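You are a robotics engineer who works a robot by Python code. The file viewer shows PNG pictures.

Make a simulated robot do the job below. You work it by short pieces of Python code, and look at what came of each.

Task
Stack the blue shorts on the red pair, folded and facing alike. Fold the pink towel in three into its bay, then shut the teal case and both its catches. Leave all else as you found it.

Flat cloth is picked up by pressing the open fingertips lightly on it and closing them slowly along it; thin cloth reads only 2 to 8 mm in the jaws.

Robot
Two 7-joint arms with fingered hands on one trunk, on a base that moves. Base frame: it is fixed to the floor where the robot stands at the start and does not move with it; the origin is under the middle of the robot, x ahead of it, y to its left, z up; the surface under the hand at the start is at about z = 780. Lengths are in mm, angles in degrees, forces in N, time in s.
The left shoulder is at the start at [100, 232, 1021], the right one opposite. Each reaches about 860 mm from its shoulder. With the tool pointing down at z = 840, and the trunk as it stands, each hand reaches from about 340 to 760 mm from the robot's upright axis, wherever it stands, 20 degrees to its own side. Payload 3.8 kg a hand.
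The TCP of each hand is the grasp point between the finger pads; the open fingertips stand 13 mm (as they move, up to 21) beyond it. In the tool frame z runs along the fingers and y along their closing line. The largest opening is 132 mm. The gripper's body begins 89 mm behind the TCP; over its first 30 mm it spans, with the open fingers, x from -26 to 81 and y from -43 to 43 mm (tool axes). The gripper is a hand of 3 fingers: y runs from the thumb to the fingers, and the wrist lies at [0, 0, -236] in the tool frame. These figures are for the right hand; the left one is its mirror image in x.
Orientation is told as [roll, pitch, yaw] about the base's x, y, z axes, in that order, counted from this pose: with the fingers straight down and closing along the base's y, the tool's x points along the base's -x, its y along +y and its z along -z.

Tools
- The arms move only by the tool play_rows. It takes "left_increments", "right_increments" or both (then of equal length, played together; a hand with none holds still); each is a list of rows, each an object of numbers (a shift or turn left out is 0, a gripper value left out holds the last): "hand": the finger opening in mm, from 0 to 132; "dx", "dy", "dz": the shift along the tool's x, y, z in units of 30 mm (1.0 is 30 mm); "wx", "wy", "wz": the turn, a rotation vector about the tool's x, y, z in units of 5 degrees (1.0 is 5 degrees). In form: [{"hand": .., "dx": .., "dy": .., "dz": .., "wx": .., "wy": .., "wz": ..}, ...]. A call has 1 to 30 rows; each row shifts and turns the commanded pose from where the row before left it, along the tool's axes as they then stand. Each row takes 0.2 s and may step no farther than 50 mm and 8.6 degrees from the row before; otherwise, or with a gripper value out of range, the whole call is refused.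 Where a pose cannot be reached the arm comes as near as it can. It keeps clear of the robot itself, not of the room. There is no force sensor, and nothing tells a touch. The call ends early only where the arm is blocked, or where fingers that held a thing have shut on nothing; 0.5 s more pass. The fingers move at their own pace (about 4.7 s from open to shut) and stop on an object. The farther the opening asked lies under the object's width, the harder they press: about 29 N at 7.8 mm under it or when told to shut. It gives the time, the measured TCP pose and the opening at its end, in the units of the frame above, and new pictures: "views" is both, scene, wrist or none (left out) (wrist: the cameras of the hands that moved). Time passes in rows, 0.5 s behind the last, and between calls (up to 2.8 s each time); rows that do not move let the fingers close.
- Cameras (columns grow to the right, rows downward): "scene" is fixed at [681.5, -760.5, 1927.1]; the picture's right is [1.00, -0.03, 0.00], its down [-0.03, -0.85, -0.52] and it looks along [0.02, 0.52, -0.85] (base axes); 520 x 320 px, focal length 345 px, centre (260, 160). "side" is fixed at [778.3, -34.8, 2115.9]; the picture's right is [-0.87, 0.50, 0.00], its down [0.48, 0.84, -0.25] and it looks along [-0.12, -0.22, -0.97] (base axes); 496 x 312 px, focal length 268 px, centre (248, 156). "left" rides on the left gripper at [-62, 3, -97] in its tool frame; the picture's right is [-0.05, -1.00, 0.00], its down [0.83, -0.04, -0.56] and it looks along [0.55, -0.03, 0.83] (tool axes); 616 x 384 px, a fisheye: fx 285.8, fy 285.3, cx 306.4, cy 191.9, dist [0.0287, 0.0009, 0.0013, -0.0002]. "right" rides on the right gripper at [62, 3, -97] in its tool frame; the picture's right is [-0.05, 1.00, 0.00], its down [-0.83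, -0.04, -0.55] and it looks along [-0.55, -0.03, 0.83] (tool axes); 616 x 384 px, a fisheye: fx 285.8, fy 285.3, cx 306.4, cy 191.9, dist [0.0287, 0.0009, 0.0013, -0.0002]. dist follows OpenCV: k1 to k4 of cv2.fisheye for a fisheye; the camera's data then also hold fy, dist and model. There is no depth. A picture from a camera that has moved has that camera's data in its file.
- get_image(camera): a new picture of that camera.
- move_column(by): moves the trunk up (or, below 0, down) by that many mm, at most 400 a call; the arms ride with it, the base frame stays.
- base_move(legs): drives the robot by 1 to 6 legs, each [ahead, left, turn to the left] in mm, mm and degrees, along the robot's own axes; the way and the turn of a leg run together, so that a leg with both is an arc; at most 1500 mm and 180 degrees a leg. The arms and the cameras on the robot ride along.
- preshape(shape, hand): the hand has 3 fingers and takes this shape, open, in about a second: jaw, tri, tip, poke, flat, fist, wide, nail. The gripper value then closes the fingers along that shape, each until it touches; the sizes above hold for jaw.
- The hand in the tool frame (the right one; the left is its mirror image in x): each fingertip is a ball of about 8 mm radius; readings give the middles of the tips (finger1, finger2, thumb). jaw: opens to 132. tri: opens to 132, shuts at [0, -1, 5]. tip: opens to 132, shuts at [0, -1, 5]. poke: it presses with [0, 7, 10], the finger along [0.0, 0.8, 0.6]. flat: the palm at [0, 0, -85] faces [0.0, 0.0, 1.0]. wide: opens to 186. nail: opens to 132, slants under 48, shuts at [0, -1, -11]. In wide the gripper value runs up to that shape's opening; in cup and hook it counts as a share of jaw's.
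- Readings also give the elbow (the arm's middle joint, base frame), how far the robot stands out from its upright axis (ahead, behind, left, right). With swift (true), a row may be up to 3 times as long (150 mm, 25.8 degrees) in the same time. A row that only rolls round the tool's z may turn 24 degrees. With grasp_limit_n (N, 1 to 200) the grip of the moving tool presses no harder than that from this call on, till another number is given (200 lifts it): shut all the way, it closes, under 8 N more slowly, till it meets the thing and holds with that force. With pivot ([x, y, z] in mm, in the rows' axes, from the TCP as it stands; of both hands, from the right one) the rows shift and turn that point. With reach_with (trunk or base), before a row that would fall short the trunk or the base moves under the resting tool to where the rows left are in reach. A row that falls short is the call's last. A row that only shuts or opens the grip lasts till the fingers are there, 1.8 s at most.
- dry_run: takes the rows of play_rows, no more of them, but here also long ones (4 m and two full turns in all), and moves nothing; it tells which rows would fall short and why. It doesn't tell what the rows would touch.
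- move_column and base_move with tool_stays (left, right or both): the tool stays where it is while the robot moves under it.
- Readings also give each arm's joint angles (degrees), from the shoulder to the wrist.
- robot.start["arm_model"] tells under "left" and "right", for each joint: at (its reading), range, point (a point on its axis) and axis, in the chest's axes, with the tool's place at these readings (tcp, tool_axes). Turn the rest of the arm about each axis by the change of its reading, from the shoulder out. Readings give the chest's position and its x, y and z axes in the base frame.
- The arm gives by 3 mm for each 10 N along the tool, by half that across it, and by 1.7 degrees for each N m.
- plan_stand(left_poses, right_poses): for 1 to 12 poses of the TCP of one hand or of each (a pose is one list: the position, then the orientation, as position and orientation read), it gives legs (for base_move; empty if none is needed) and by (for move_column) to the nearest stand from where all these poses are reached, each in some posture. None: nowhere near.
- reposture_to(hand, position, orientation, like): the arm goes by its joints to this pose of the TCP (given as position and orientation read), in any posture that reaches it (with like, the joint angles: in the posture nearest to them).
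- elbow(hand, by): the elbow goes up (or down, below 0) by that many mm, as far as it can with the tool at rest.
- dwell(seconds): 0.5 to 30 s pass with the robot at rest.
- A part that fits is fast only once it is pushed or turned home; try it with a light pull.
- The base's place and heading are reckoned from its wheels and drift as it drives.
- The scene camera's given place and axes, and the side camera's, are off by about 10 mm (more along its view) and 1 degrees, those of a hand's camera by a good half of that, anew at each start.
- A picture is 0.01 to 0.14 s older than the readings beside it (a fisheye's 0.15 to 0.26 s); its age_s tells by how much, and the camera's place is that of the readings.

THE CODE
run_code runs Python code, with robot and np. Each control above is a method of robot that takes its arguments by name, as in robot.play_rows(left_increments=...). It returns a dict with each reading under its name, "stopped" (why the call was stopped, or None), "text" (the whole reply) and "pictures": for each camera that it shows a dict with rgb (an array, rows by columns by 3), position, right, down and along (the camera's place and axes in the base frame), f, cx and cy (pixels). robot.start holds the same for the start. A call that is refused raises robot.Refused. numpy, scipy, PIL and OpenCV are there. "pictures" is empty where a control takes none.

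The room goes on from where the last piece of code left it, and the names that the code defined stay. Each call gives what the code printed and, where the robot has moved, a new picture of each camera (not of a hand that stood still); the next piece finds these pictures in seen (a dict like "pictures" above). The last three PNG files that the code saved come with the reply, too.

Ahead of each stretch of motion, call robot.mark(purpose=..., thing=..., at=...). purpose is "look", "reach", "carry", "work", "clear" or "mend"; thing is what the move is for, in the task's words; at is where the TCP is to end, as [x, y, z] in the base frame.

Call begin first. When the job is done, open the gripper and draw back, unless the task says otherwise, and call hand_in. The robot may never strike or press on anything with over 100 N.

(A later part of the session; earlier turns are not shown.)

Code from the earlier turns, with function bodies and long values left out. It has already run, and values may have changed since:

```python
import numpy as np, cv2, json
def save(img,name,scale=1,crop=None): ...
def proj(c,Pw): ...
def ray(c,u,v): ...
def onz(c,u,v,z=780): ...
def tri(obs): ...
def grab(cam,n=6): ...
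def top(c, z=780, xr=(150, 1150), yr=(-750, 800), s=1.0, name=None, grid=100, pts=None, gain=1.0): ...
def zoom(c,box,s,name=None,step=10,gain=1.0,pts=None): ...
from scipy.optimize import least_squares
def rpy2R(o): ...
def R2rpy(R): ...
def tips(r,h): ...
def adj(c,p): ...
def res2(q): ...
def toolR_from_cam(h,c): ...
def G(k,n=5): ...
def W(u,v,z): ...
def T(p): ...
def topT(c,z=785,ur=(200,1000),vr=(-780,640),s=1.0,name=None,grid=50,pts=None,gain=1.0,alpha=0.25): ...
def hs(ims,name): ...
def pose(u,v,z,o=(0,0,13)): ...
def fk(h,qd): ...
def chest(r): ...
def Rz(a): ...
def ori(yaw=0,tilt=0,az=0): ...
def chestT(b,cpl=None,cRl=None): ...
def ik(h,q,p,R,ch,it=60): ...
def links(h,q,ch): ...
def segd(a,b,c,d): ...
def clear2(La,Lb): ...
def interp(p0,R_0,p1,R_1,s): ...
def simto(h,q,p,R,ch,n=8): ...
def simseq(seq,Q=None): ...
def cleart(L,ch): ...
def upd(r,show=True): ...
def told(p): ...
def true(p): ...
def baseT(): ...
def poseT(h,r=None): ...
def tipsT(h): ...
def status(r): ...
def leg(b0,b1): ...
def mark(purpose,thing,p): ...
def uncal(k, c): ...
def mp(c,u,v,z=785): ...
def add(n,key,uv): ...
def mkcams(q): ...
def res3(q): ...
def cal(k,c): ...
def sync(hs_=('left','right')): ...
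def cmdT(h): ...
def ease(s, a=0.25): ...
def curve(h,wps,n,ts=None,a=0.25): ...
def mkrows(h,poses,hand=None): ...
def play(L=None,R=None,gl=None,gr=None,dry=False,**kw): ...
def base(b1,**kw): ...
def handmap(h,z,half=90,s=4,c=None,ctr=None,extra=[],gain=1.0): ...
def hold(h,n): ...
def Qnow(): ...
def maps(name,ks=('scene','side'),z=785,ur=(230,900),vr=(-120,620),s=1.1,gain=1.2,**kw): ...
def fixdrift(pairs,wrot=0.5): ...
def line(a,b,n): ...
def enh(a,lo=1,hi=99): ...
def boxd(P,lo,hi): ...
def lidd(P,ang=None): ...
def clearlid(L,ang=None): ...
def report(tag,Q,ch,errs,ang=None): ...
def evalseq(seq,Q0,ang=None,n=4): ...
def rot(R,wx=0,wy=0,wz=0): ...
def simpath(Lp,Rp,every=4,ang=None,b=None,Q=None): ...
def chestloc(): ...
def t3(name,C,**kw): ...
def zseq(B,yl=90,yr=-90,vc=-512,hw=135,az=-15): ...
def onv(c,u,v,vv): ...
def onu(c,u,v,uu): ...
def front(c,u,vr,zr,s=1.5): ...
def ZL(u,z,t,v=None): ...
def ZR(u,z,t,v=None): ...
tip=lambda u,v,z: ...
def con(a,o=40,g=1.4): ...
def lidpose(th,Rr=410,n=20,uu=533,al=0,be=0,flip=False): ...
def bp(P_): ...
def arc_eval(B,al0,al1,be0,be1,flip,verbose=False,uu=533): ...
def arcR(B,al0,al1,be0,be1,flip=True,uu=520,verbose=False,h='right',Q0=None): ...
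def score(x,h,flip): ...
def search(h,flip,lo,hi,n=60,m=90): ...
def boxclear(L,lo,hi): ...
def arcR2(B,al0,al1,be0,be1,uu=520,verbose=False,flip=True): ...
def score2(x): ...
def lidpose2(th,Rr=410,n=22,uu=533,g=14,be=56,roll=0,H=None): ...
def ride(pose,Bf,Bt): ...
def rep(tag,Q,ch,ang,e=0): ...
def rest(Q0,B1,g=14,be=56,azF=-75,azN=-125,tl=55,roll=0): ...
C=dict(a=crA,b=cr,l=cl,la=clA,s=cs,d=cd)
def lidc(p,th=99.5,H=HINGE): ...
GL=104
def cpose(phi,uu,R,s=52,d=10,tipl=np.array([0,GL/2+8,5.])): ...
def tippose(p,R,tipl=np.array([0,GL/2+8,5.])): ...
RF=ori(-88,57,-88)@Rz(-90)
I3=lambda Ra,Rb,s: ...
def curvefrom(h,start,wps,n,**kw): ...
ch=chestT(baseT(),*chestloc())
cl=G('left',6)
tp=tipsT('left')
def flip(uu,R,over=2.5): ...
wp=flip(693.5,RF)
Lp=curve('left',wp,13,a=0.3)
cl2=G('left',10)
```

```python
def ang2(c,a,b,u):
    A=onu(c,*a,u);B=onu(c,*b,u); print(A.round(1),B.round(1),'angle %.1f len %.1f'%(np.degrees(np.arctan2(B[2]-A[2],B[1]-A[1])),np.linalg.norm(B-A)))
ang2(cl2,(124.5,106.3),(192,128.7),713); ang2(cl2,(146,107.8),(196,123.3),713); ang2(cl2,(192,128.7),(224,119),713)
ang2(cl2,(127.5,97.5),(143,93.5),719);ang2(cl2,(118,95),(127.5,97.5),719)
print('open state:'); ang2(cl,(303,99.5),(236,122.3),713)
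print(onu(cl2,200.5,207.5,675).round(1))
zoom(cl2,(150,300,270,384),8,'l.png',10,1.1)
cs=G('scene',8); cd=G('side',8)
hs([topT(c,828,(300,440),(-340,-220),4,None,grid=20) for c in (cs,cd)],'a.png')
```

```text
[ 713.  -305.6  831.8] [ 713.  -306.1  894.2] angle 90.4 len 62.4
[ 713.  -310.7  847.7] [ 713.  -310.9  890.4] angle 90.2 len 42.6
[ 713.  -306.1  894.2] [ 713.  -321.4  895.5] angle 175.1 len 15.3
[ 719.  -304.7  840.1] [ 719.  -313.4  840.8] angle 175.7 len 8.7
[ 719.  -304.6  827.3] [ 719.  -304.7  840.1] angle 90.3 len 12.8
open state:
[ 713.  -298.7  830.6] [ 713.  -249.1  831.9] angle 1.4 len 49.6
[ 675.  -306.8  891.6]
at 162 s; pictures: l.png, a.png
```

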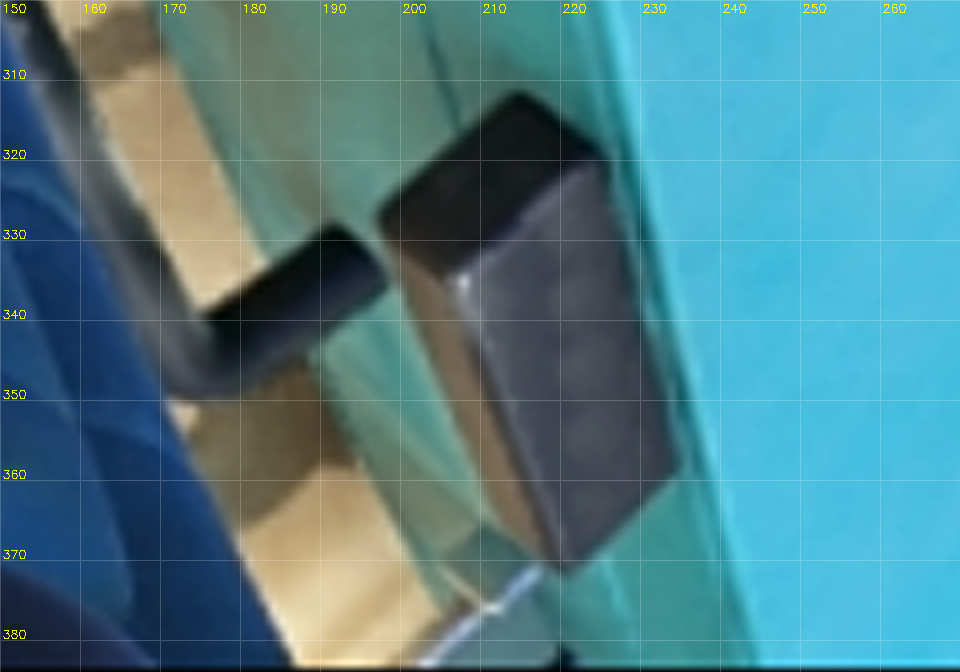

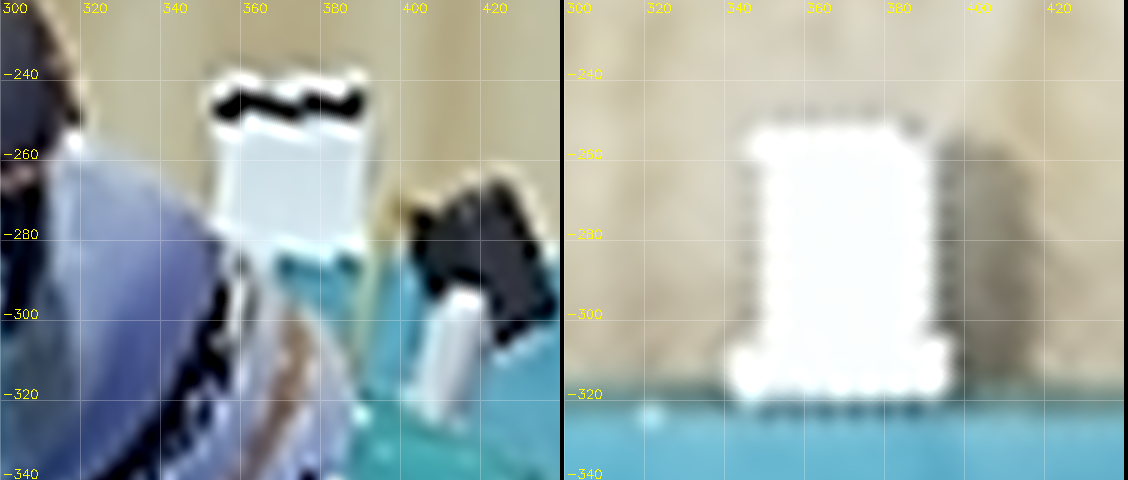

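```python
t1=np.array([-12,GL/2+8,5.])
for azN,tl,ro in[(-120,57,-90),(-125,57,-90),(-120,60,-80)]:
    RN=ori(azN,tl,azN)@Rz(ro); print(azN,tl,ro,'finger2-finger1',(RN@[24,0,0]).round(1))
    preN=tippose((378,-229,811),RN,t1)
    Lp=curve('left',[tippose((690,-262,880),I3(RF,RN,0.03),t1),tippose((600,-222,862),I3(RF,RN,0.3),t1),tippose((440,-212,828),I3(RF,RN,0.85),t1),preN],16)
    Q=simpath(Lp,None,4,0)
    for ph in(0,45,90):
        Q['left'],ep,er=simto('left',Q['left'],*cpose(ph,378,RN,tipl=t1),ch,n=3); rep('N%d'%ph,Q,ch,0,ep+3*er)
```

```text
-120 57 -90 finger2-finger1 [-20.8  12.   -0. ]
3 err 0 arms 275 torso 263 lid 44/127 [80, 85, -32, 89, -47, 67, -56] [157, 58, -84, 123, 84, -96, 90] eL [425.  81. 997.] eR [ 270. -764. 1213.]
7 err 0 arms 249 torso 263 lid 59/127 [51, 105, -20, 108, -23, 61, -78] [157, 58, -84, 123, 84, -96, 90] eL [ 347.  133. 1062.] eR [ 270. -764. 1213.]
11 err 0 arms 256 torso 212 lid 61/127 [47, 126, -34, 128, -2, 57, -110] [157, 58, -84, 123, 84, -96, 90] eL [ 302.  111. 1161.] eR [ 270. -764. 1213.]
15 err 0 arms 261 torso 149 lid 45/127 [47, 128, -36, 138, -3, 51, -114] [157, 58, -84, 123, 84, -96, 90] eL [ 296.  109. 1169.] eR [ 270. -764. 1213.]
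N0       err 0 arms 231 torso 143 lid 73/175 [43, 123, -24, 139, -6, 47, -103] [157, 58, -84, 123, 84, -96, 90] eL [ 314.  114. 1149.] eR [ 270. -764. 1214.]
N45      err 0 arms 202 torso 148 lid 87/175 [48, 127, -22, 139, -1, 50, -100] [157, 58, -84, 123, 84, -96, 90] eL [ 299.  107. 1170.] eR [ 270. -764. 1214.]
N90      err 0 arms 162 torso 150 lid 82/175 [34, 124, 1, 137, -3, 48, -89] [157, 58, -84, 123, 84, -96, 90] eL [ 321.  103. 1159.] eR [ 270. -764. 1214.]
-125 57 -90 finger2-finger1 [-19.7  13.8  -0. ]
3 err 0 arms 275 torso 263 lid 44/127 [80, 84, -32, 89, -46, 67, -56] [157, 58, -84, 123, 84, -96, 90] eL [426.  80. 996.] eR [ 270. -764. 1213.]
7 err 0 arms 250 torso 263 lid 60/127 [53, 103, -21, 107, -25, 64, -77] [157, 58, -84, 123, 84, -96, 90] eL [ 352.  132. 1051.] eR [ 270. -764. 1213.]
11 err 0 arms 257 torso 212 lid 62/127 [44, 123, -29, 125, -5, 61, -108] [157, 58, -84, 123, 84, -96, 90] eL [ 311.  115. 1149.] eR [ 270. -764. 1213.]
15 err 0 arms 255 torso 149 lid 47/127 [44, 125, -31, 136, -7, 55, -112] [157, 58, -84, 123, 84, -96, 90] eL [ 308.  112. 1156.] eR [ 270. -764. 1213.]
N0       err 0 arms 226 torso 143 lid 71/175 [39, 118, -18, 137, -13, 52, -98] [157, 58, -84, 123, 84, -96, 90] eL [ 326.  121. 1123.] eR [ 270. -764. 1214.]
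N45      err 0 arms 197 torso 147 lid 86/175 [44, 122, -16, 136, -7, 55, -96] [157, 58, -84, 123, 84, -96, 90] eL [ 315.  115. 1146.] eR [ 270. -764. 1214.]
N90      err 0 arms 156 torso 149 lid 81/175 [22, 123, 13, 134, -4, 52, -90] [157, 58, -84, 123, 84, -96, 90] eL [ 334.   98. 1153.] eR [ 270. -764. 1214.]
-120 60 -80 finger2-finger1 [-19.4  13.6  -3.6]
3 err 0 arms 275 torso 263 lid 44/127 [79, 85, -31, 89, -46, 67, -57] [157, 58, -84, 123, 84, -96, 90] eL [424.  82. 996.] eR [ 270. -764. 1213.]
7 err 0 arms 251 torso 263 lid 62/127 [45, 107, -16, 108, -19, 60, -86] [157, 58, -84, 123, 84, -96, 90] eL [ 341.  134. 1069.] eR [ 270. -764. 1213.]
11 err 0 arms 263 torso 209 lid 68/127 [45, 128, -36, 127, 3, 59, -125] [157, 58, -84, 123, 84, -96, 90] eL [ 300.  108. 1168.] eR [ 270. -764. 1213.]
15 err 0 arms 264 torso 145 lid 54/127 [46, 130, -40, 138, 2, 53, -132] [157, 58, -84, 123, 84, -96, 90] eL [ 294.  106. 1175.] eR [ 270. -764. 1213.]
N0       err 0 arms 234 torso 138 lid 81/175 [44, 126, -30, 140, 0, 48, -123] [157, 58, -84, 123, 84, -96, 90] eL [ 308.  110. 1159.] eR [ 270. -764. 1214.]
N45      err 0 arms 206 torso 142 lid 93/175 [49, 130, -28, 140, 5, 52, -120] [157, 58, -84, 123, 84, -96, 90] eL [ 290.  103. 1182.] eR [ 270. -764. 1214.]
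N90      err 0 arms 166 torso 143 lid 84/175 [42, 127, -11, 139, 4, 48, -109] [157, 58, -84, 123, 84, -96, 90] eL [ 308.  102. 1171.] eR [ 270. -764. 1214.]
at 162 s; pictures: none, as the robot has not moved
```

```python
RN=ori(-121,57,-121)@Rz(-90); preN=tippose((377,-229,811),RN,t1)
Lp=curve('left',[tippose((698,-266,880),I3(RF,RN,0.03),t1),tippose((600,-222,862),I3(RF,RN,0.3),t1),tippose((440,-212,828),I3(RF,RN,0.85),t1),preN],15)
mark('reach','near catch of the teal case',preN[0])
r=play(Lp,None)
cl3=G('left',6); zoom(cl3,(0,0,616,384),2,'l.png',50); print(np.round(tipsT('left'),1))
```

```text
t 165.2 stopped None base [  31.5 -347.3  -15.3] chest z 1006.4
  left [ 352.1 -247.   863.7] rpy [-57.2  -0.2 -31. ] gap 104.1 q [50, 127, -38, 138, -5, 52, -113] elb [ 297.  113. 1162.]
  right [ 494.5 -545.6 1029.9] rpy [  43.9  -10.7 -104.2] gap 108.2 q [157, 58, -84, 123, 84, -96, 90] elb [ 270. -764. 1213.]
   left meas-cmd [ 0.   0.3 -0.3] tips [[-11.6, 61.0, 4.5], [11.7, 60.8, 6.1], [0.0, -60.9, 4.1]]
[[ 377.2 -228.   810. ]
 [ 356.5 -217.2  809.2]
 [ 333.1 -278.1  912.7]]
at 165 s; pictures: scene, left, side, l.png
```

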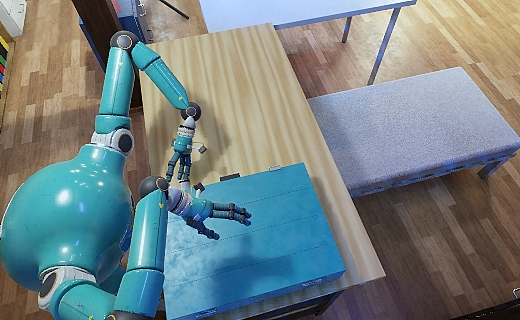

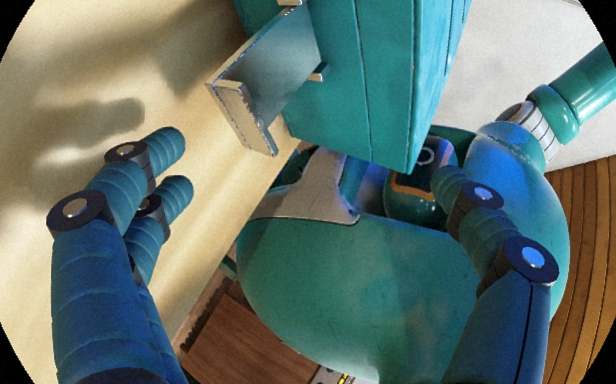

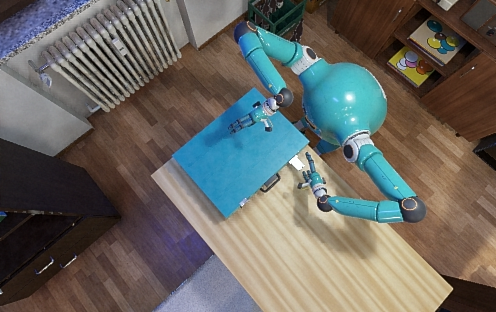

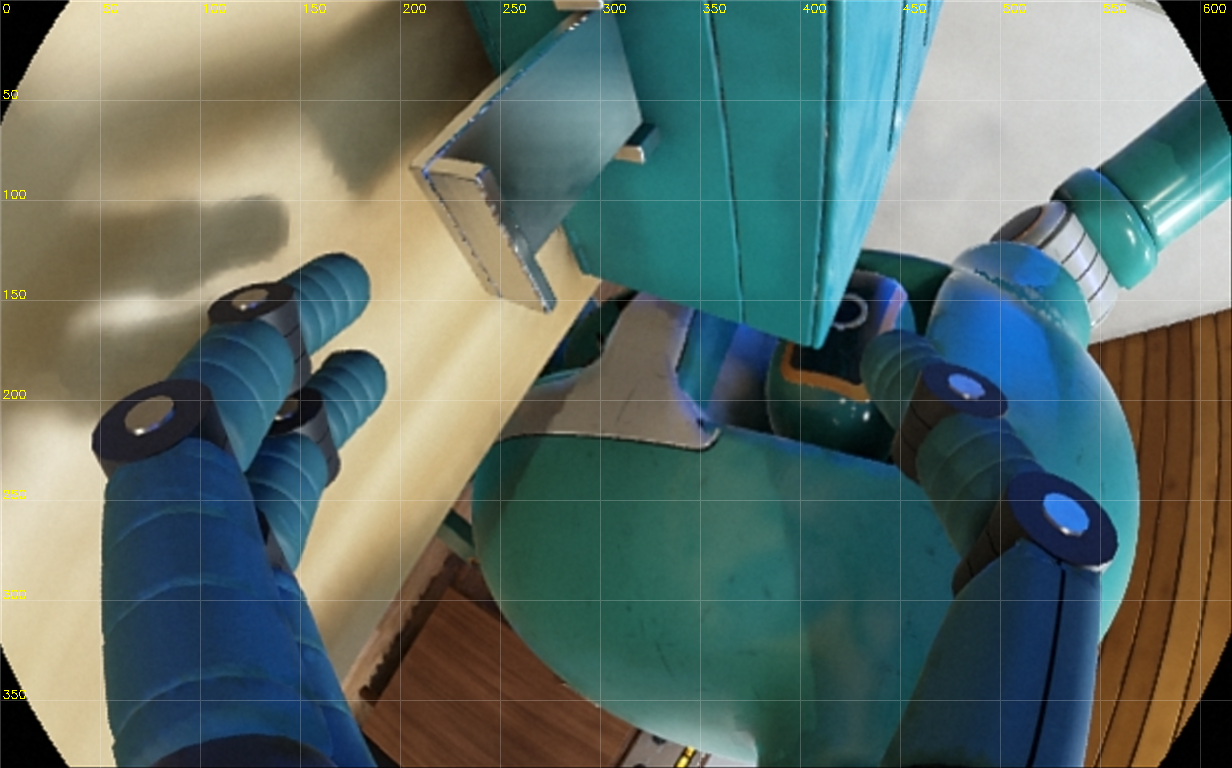

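```python
pts=[((205.5,83),(19,60,-2)),((241,89),(19,60,14)),((272,156),(-19,60,14)),((322,80),(-25,3.5,7)),((409,174),(-104.5,-6.5,55)),((291,137),(-104.5,-6.5,-46))]
f=lambda x: np.concatenate([np.array(proj(cl3,W(*(x+np.array(o)))))-px for px,o in pts])
s=least_squares(f,np.array([372,-310,830.])); print(s.x.round(1),f(s.x).round(1))
ptsF=[((236,122.3),(19,60,-2)),((268,130),(19,60,14)),((268,211),(-19,60,14)),((316,173.5),(-25,3.5,7)),((321.5,88.5),(25,3.5,7))]
f2=lambda x: np.concatenate([np.array(proj(cl,W(*(x+np.array(o)))))-px for px,o in ptsF])
s2=least_squares(f2,np.array([694,-310,830.])); print('far, same method',s2.x.round(1),f2(s2.x).round(1))
```

```text
[ 372.2 -310.5  829. ] [ 0.9  1.7 -4.   0.8  2.1 -0.2  1.7 -0.4 -0.3 -2.5  1.9 -2.2]
far, same method [ 692.3 -313.2  830.1] [ 0.8 -0.5 -2.   0.4 -1.9 -0.4  0.8 -1.9  3.2  2.4]
at 165 s; pictures: none, as the robot has not moved
```

```python
CH=np.array([-309.3,829.])
uu=376
wp=[cpose(-9,uu,RN,s=52,tipl=t1),cpose(15,uu,RN,s=50,tipl=t1),cpose(40,uu,RN,s=50,tipl=t1),cpose(65,uu,RN,s=50,tipl=t1),cpose(90,uu,RN,s=50,d=7,tipl=t1)]
Lp=curve('left',wp,13,a=0.3)
mark('work','near catch of the teal case',wp[-1][0])
r=play(Lp,None)
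cl4=G('left',10); zoom(cl4,(0,0,616,384),2,'l.png',50); zoom(cl4,(105,10,265,190),6,'m.png',5); print(np.round(tipsT('left'),1))
```

```text
t 168.3 stopped None base [  31.5 -347.3  -15.3] chest z 1007.3
  left [ 350.4 -320.   932.3] rpy [-56.8  -0.1 -30.8] gap 104.4 q [31, 119, 6, 137, -9, 48, -83] elb [ 328.  111. 1138.]
  right [ 494.4 -545.3 1030.3] rpy [  44.   -10.7 -104.2] gap 108.2 q [157, 58, -84, 123, 84, -96, 90] elb [ 270. -764. 1214.]
   left meas-cmd [-0.6  0.5  0.3] tips [[-11.8, 61.5, 4.9], [11.7, 60.8, 6.1], [0.0, -60.9, 4.1]]
[[ 375.8 -300.7  878.2]
 [ 354.9 -289.8  878.1]
 [ 331.5 -351.5  981. ]]
at 168 s; pictures: scene, left, side, l.png, m.png
```

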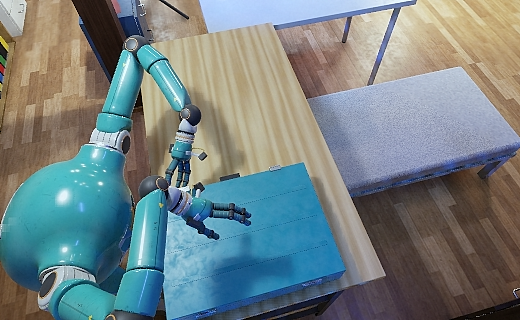

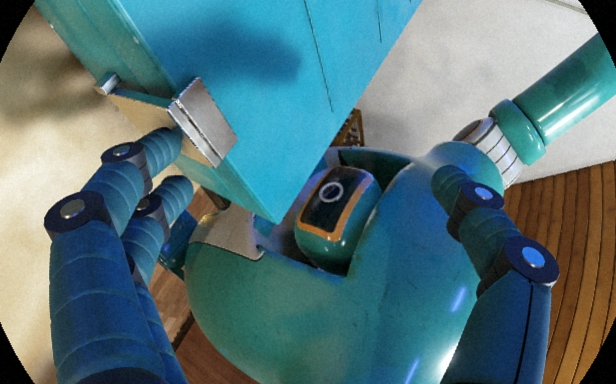

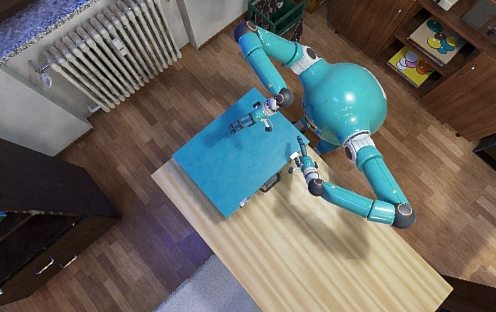

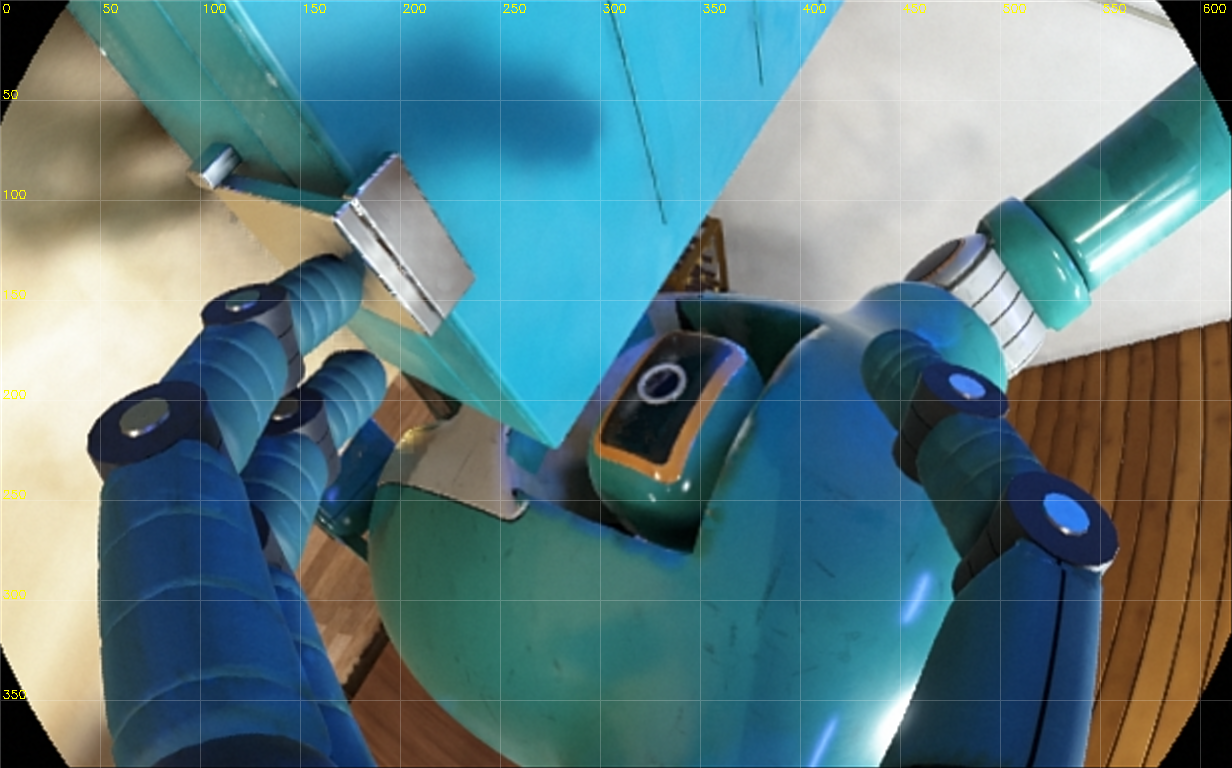

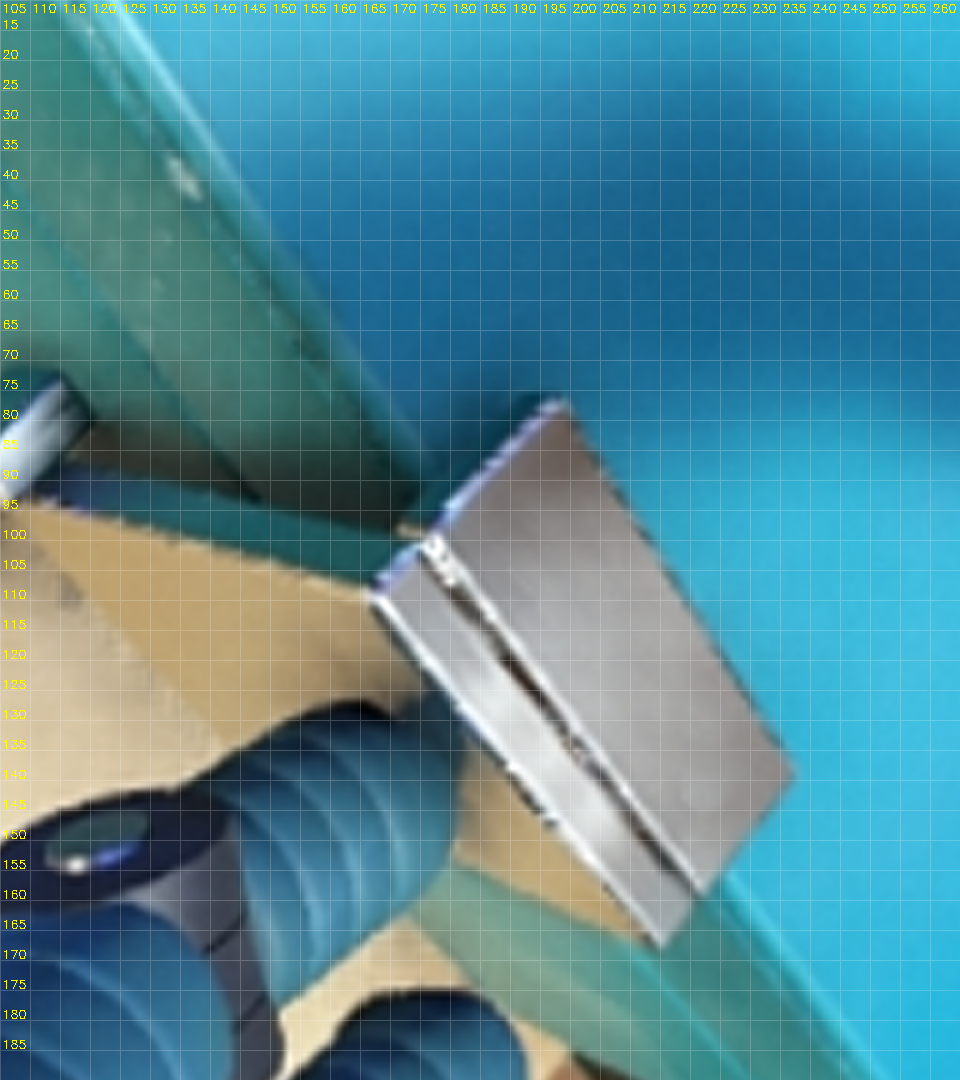

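```python
ang2(cl4,(105,93.2),(166.5,109),391); ang2(cl4,(122,88.5),(172,100.3),391); ang2(cl4,(166.5,109),(199,76.5),391)
ang2(cl4,(181,153.5),(215,168),353)
print('case corner edge'); ang2(cl4,(277,223),(237,205),268)
zoom(cl4,(85,60,185,125),10,'m.png',5,1.1)
```

```text
[ 391.  -307.2  823.5] [ 391.  -307.8  888.1] angle 90.5 len 64.6
[ 391.  -312.3  838.6] [ 391.  -312.   886.8] angle 89.7 len 48.2
[ 391.  -307.8  888.1] [ 391.  -325.3  889.5] angle 175.4 len 17.6
[ 353.  -306.8  862.3] [ 353.  -307.2  888.8] angle 90.9 len 26.5
case corner edge
[ 268.  -315.4  884.2] [ 268.  -313.9  845.9] angle -87.8 len 38.3
at 168 s; pictures: m.png
```

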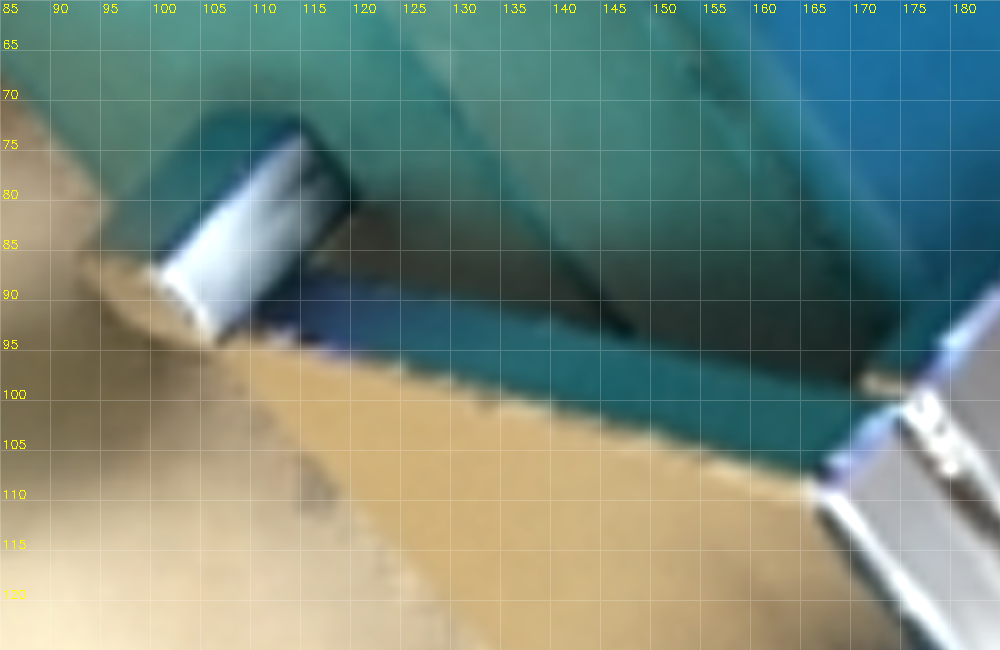

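```python
print(np.round(tipsT('right')))
pc,Rc=cmdT('left'); pr=(pc+[0,-2.5,0],Rc)
Rend=ori(-100,50,-100)@Rz(-90); pend=np.array([470,-95,985.])
Lp=[pr,pr]+curvefrom('left',pr,[(pc+[12,45,5],Rc),(pend,Rend)],11)
pR,RR=cmdT('right')
Rp=hold('right',2)+curve('right',[(pR+[-35,-15,60],RR)],11)
simpath(Lp,Rp,4,0)
mark('work','near catch of the teal case',pr[0])
r=play(Lp[:2],None)
mark('clear','teal case',pend)
r=play(Lp[2:],Rp[2:])
cl5=G('left',8); cs=G('scene',10); cd=G('side',10)
zoom(cl5,(0,0,616,384),2,'l.png',50); zoom(cs,(150,140,360,320),5,'s.png',20); zoom(cd,(160,80,330,235),6,'d.png',20)
```

```text
[[ 546. -539. 1067.]
 [ 540. -561. 1071.]
 [ 450. -543.  984.]]
3 err 0 arms 183 torso 154 lid 34/133 [51, 120, -16, 137, -8, 52, -86] [157, 58, -84, 123, 85, -96, 90] eL [ 313.  120. 1138.] eR [ 267. -765. 1216.]
7 err 0 arms 276 torso 224 lid 128/161 [67, 142, -48, 128, 2, 70, -107] [160, 61, -82, 123, 89, -99, 88] eL [ 219.  100. 1209.] eR [ 251. -773. 1225.]
11 err 0 arms 347 torso 285 lid 167/186 [66, 144, -54, 110, 1, 80, -106] [162, 63, -79, 122, 92, -101, 85] eL [ 211.   97. 1214.] eR [ 237. -778. 1232.]
12 err 0 arms 347 torso 286 lid 167/188 [66, 144, -54, 109, 1, 80, -106] [162, 63, -79, 122, 92, -101, 85] eL [ 213.   97. 1214.] eR [ 237. -779. 1232.]
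t 169.2 stopped None base [  31.5 -347.3  -15.3] chest z 1007.3
  left [ 350.9 -321.5  932.5] rpy [-56.5   0.4 -30.6] gap 105.2 q [29, 120, 8, 137, -8, 48, -84] elb [ 328.  108. 1144.]
  right [ 494.2 -544.6 1030.4] rpy [  44.   -10.7 -104.2] gap 108.2 q [157, 58, -84, 123, 84, -96, 90] elb [ 270. -764. 1214.]
   left meas-cmd [-0.2  1.5  0.5] tips [[-12.5, 63.1, 4.4], [11.7, 60.8, 6.1], [0.0, -60.9, 4.1]]
t 171.8 stopped None base [  31.5 -347.3  -15.3] chest z 1006.8
  left [469.9 -95.1 984.5] rpy [-50.2   0.2 -10.1] gap 102.3 q [78, 139, -59, 109, -6, 81, -98] elb [ 209.  120. 1185.]
  right [ 459.9 -560.5 1090.3] rpy [  44.   -10.7 -104.2] gap 108.2 q [160, 62, -77, 122, 92, -103, 85] elb [ 242. -780. 1227.]
   left meas-cmd [-0.1 -0.1 -0.5] tips [[-11.6, 59.7, 5.1], [11.7, 60.8, 6.1], [0.0, -60.9, 4.1]]
   right meas-cmd [-0.1 -0.5  0.3] tips [[11.7, 62.7, 5.0], [-11.6, 61.9, 5.5], [-0.2, -64.2, 3.7]]
at 172 s; pictures: scene, right, left, side, l.png, s.png, d.png
```

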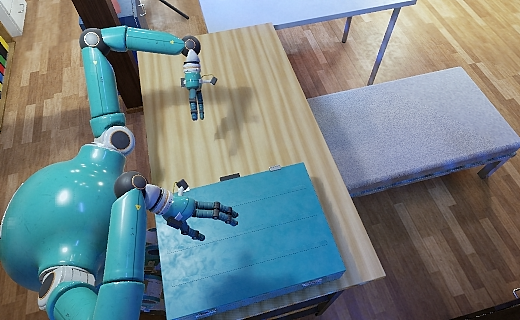

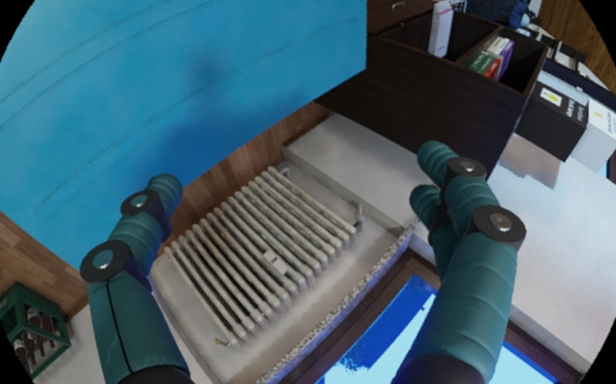

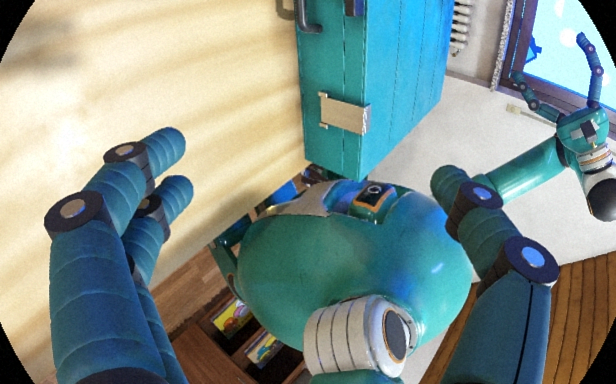

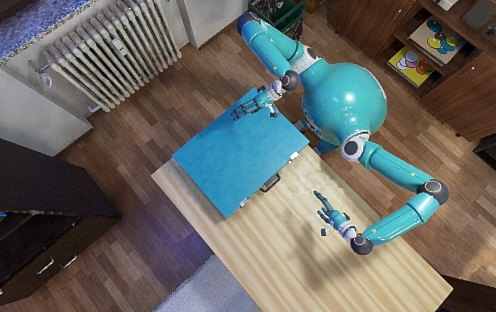

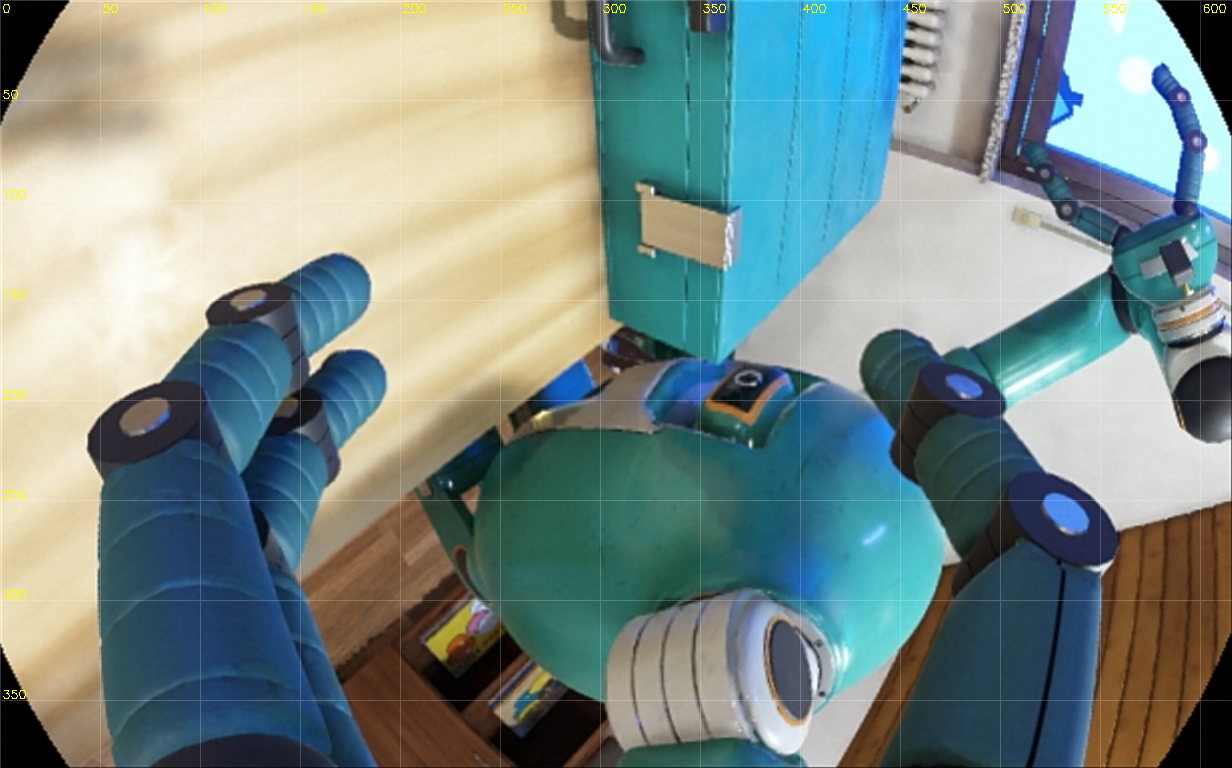

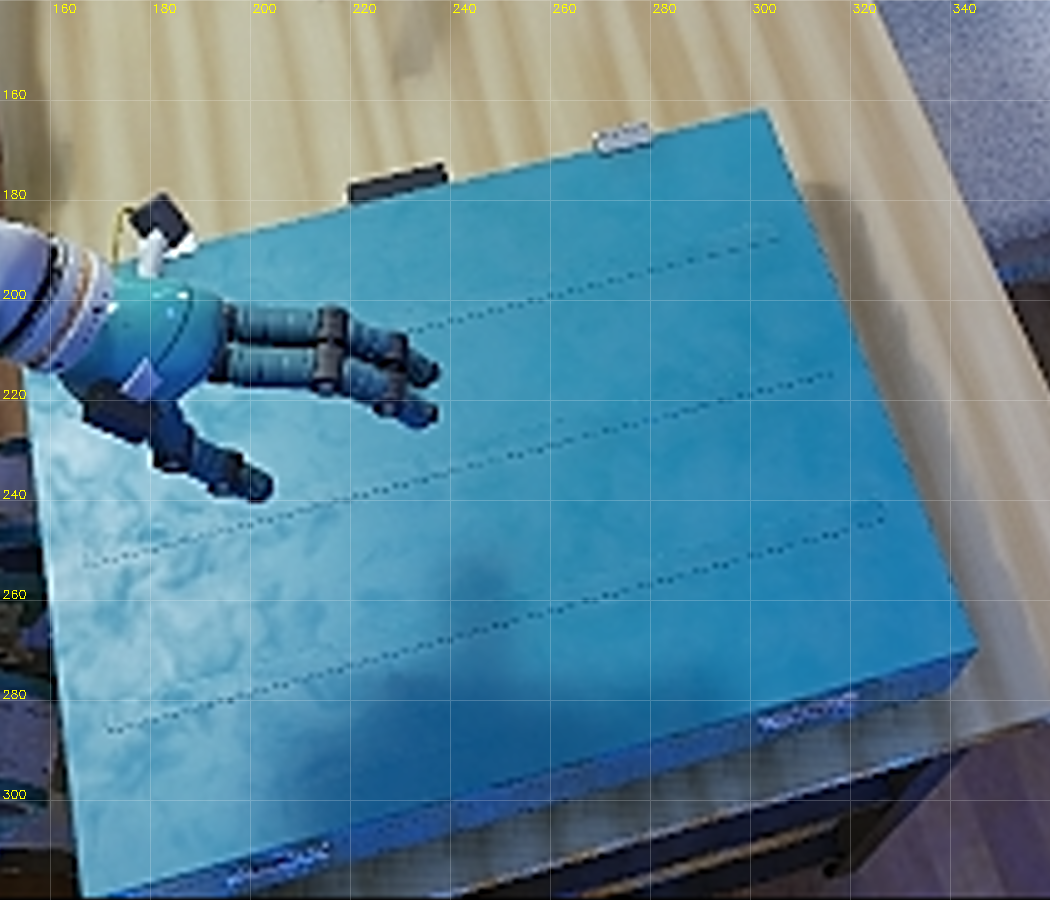

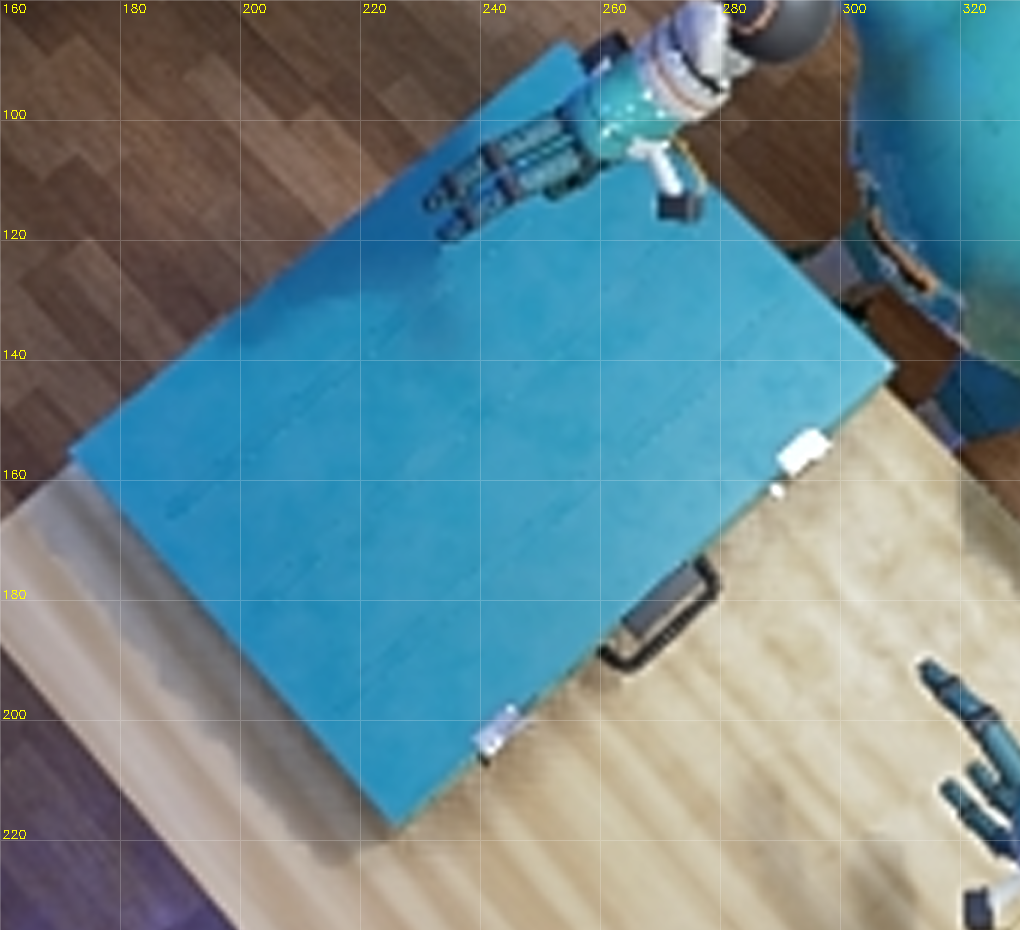

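```python
sp=robot.start['pictures']
hs([zoom(sp['scene']['rgb'],(0,0,520,320),1.4,None,0),zoom(cs,(0,0,520,320),1.4,None,0)],'a.png')
hs([zoom(sp['side']['rgb'],(0,0,496,312),1.5,None,0),zoom(cd,(0,0,496,312),1.5,None,0)],'b.png')
print('lid corners',onz(cs,303,162,882) if False else T(onz(cs,303,162,882)).round(),T(onz(cd,309,141,882)).round(),T(onz(cd,225.5,217.5,882)).round())
```

```text
lid corners [ 798. -318.  882.] [ 265. -318.  882.] [ 798. -321.  882.]
at 172 s; pictures: a.png, b.png
```

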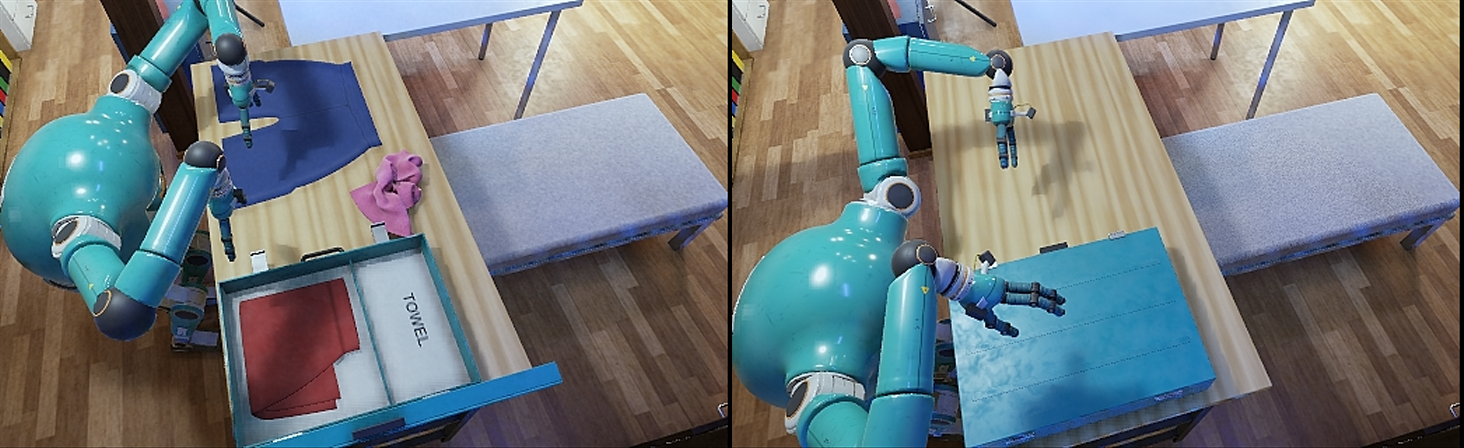

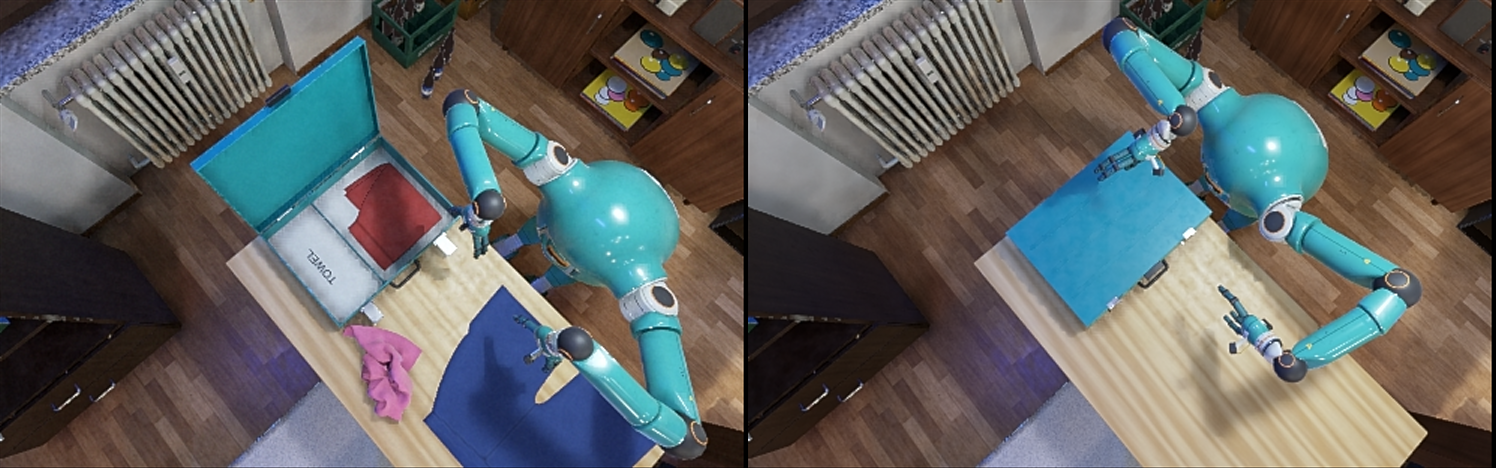

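Request:
hand_in()

```text
Handed in.
```

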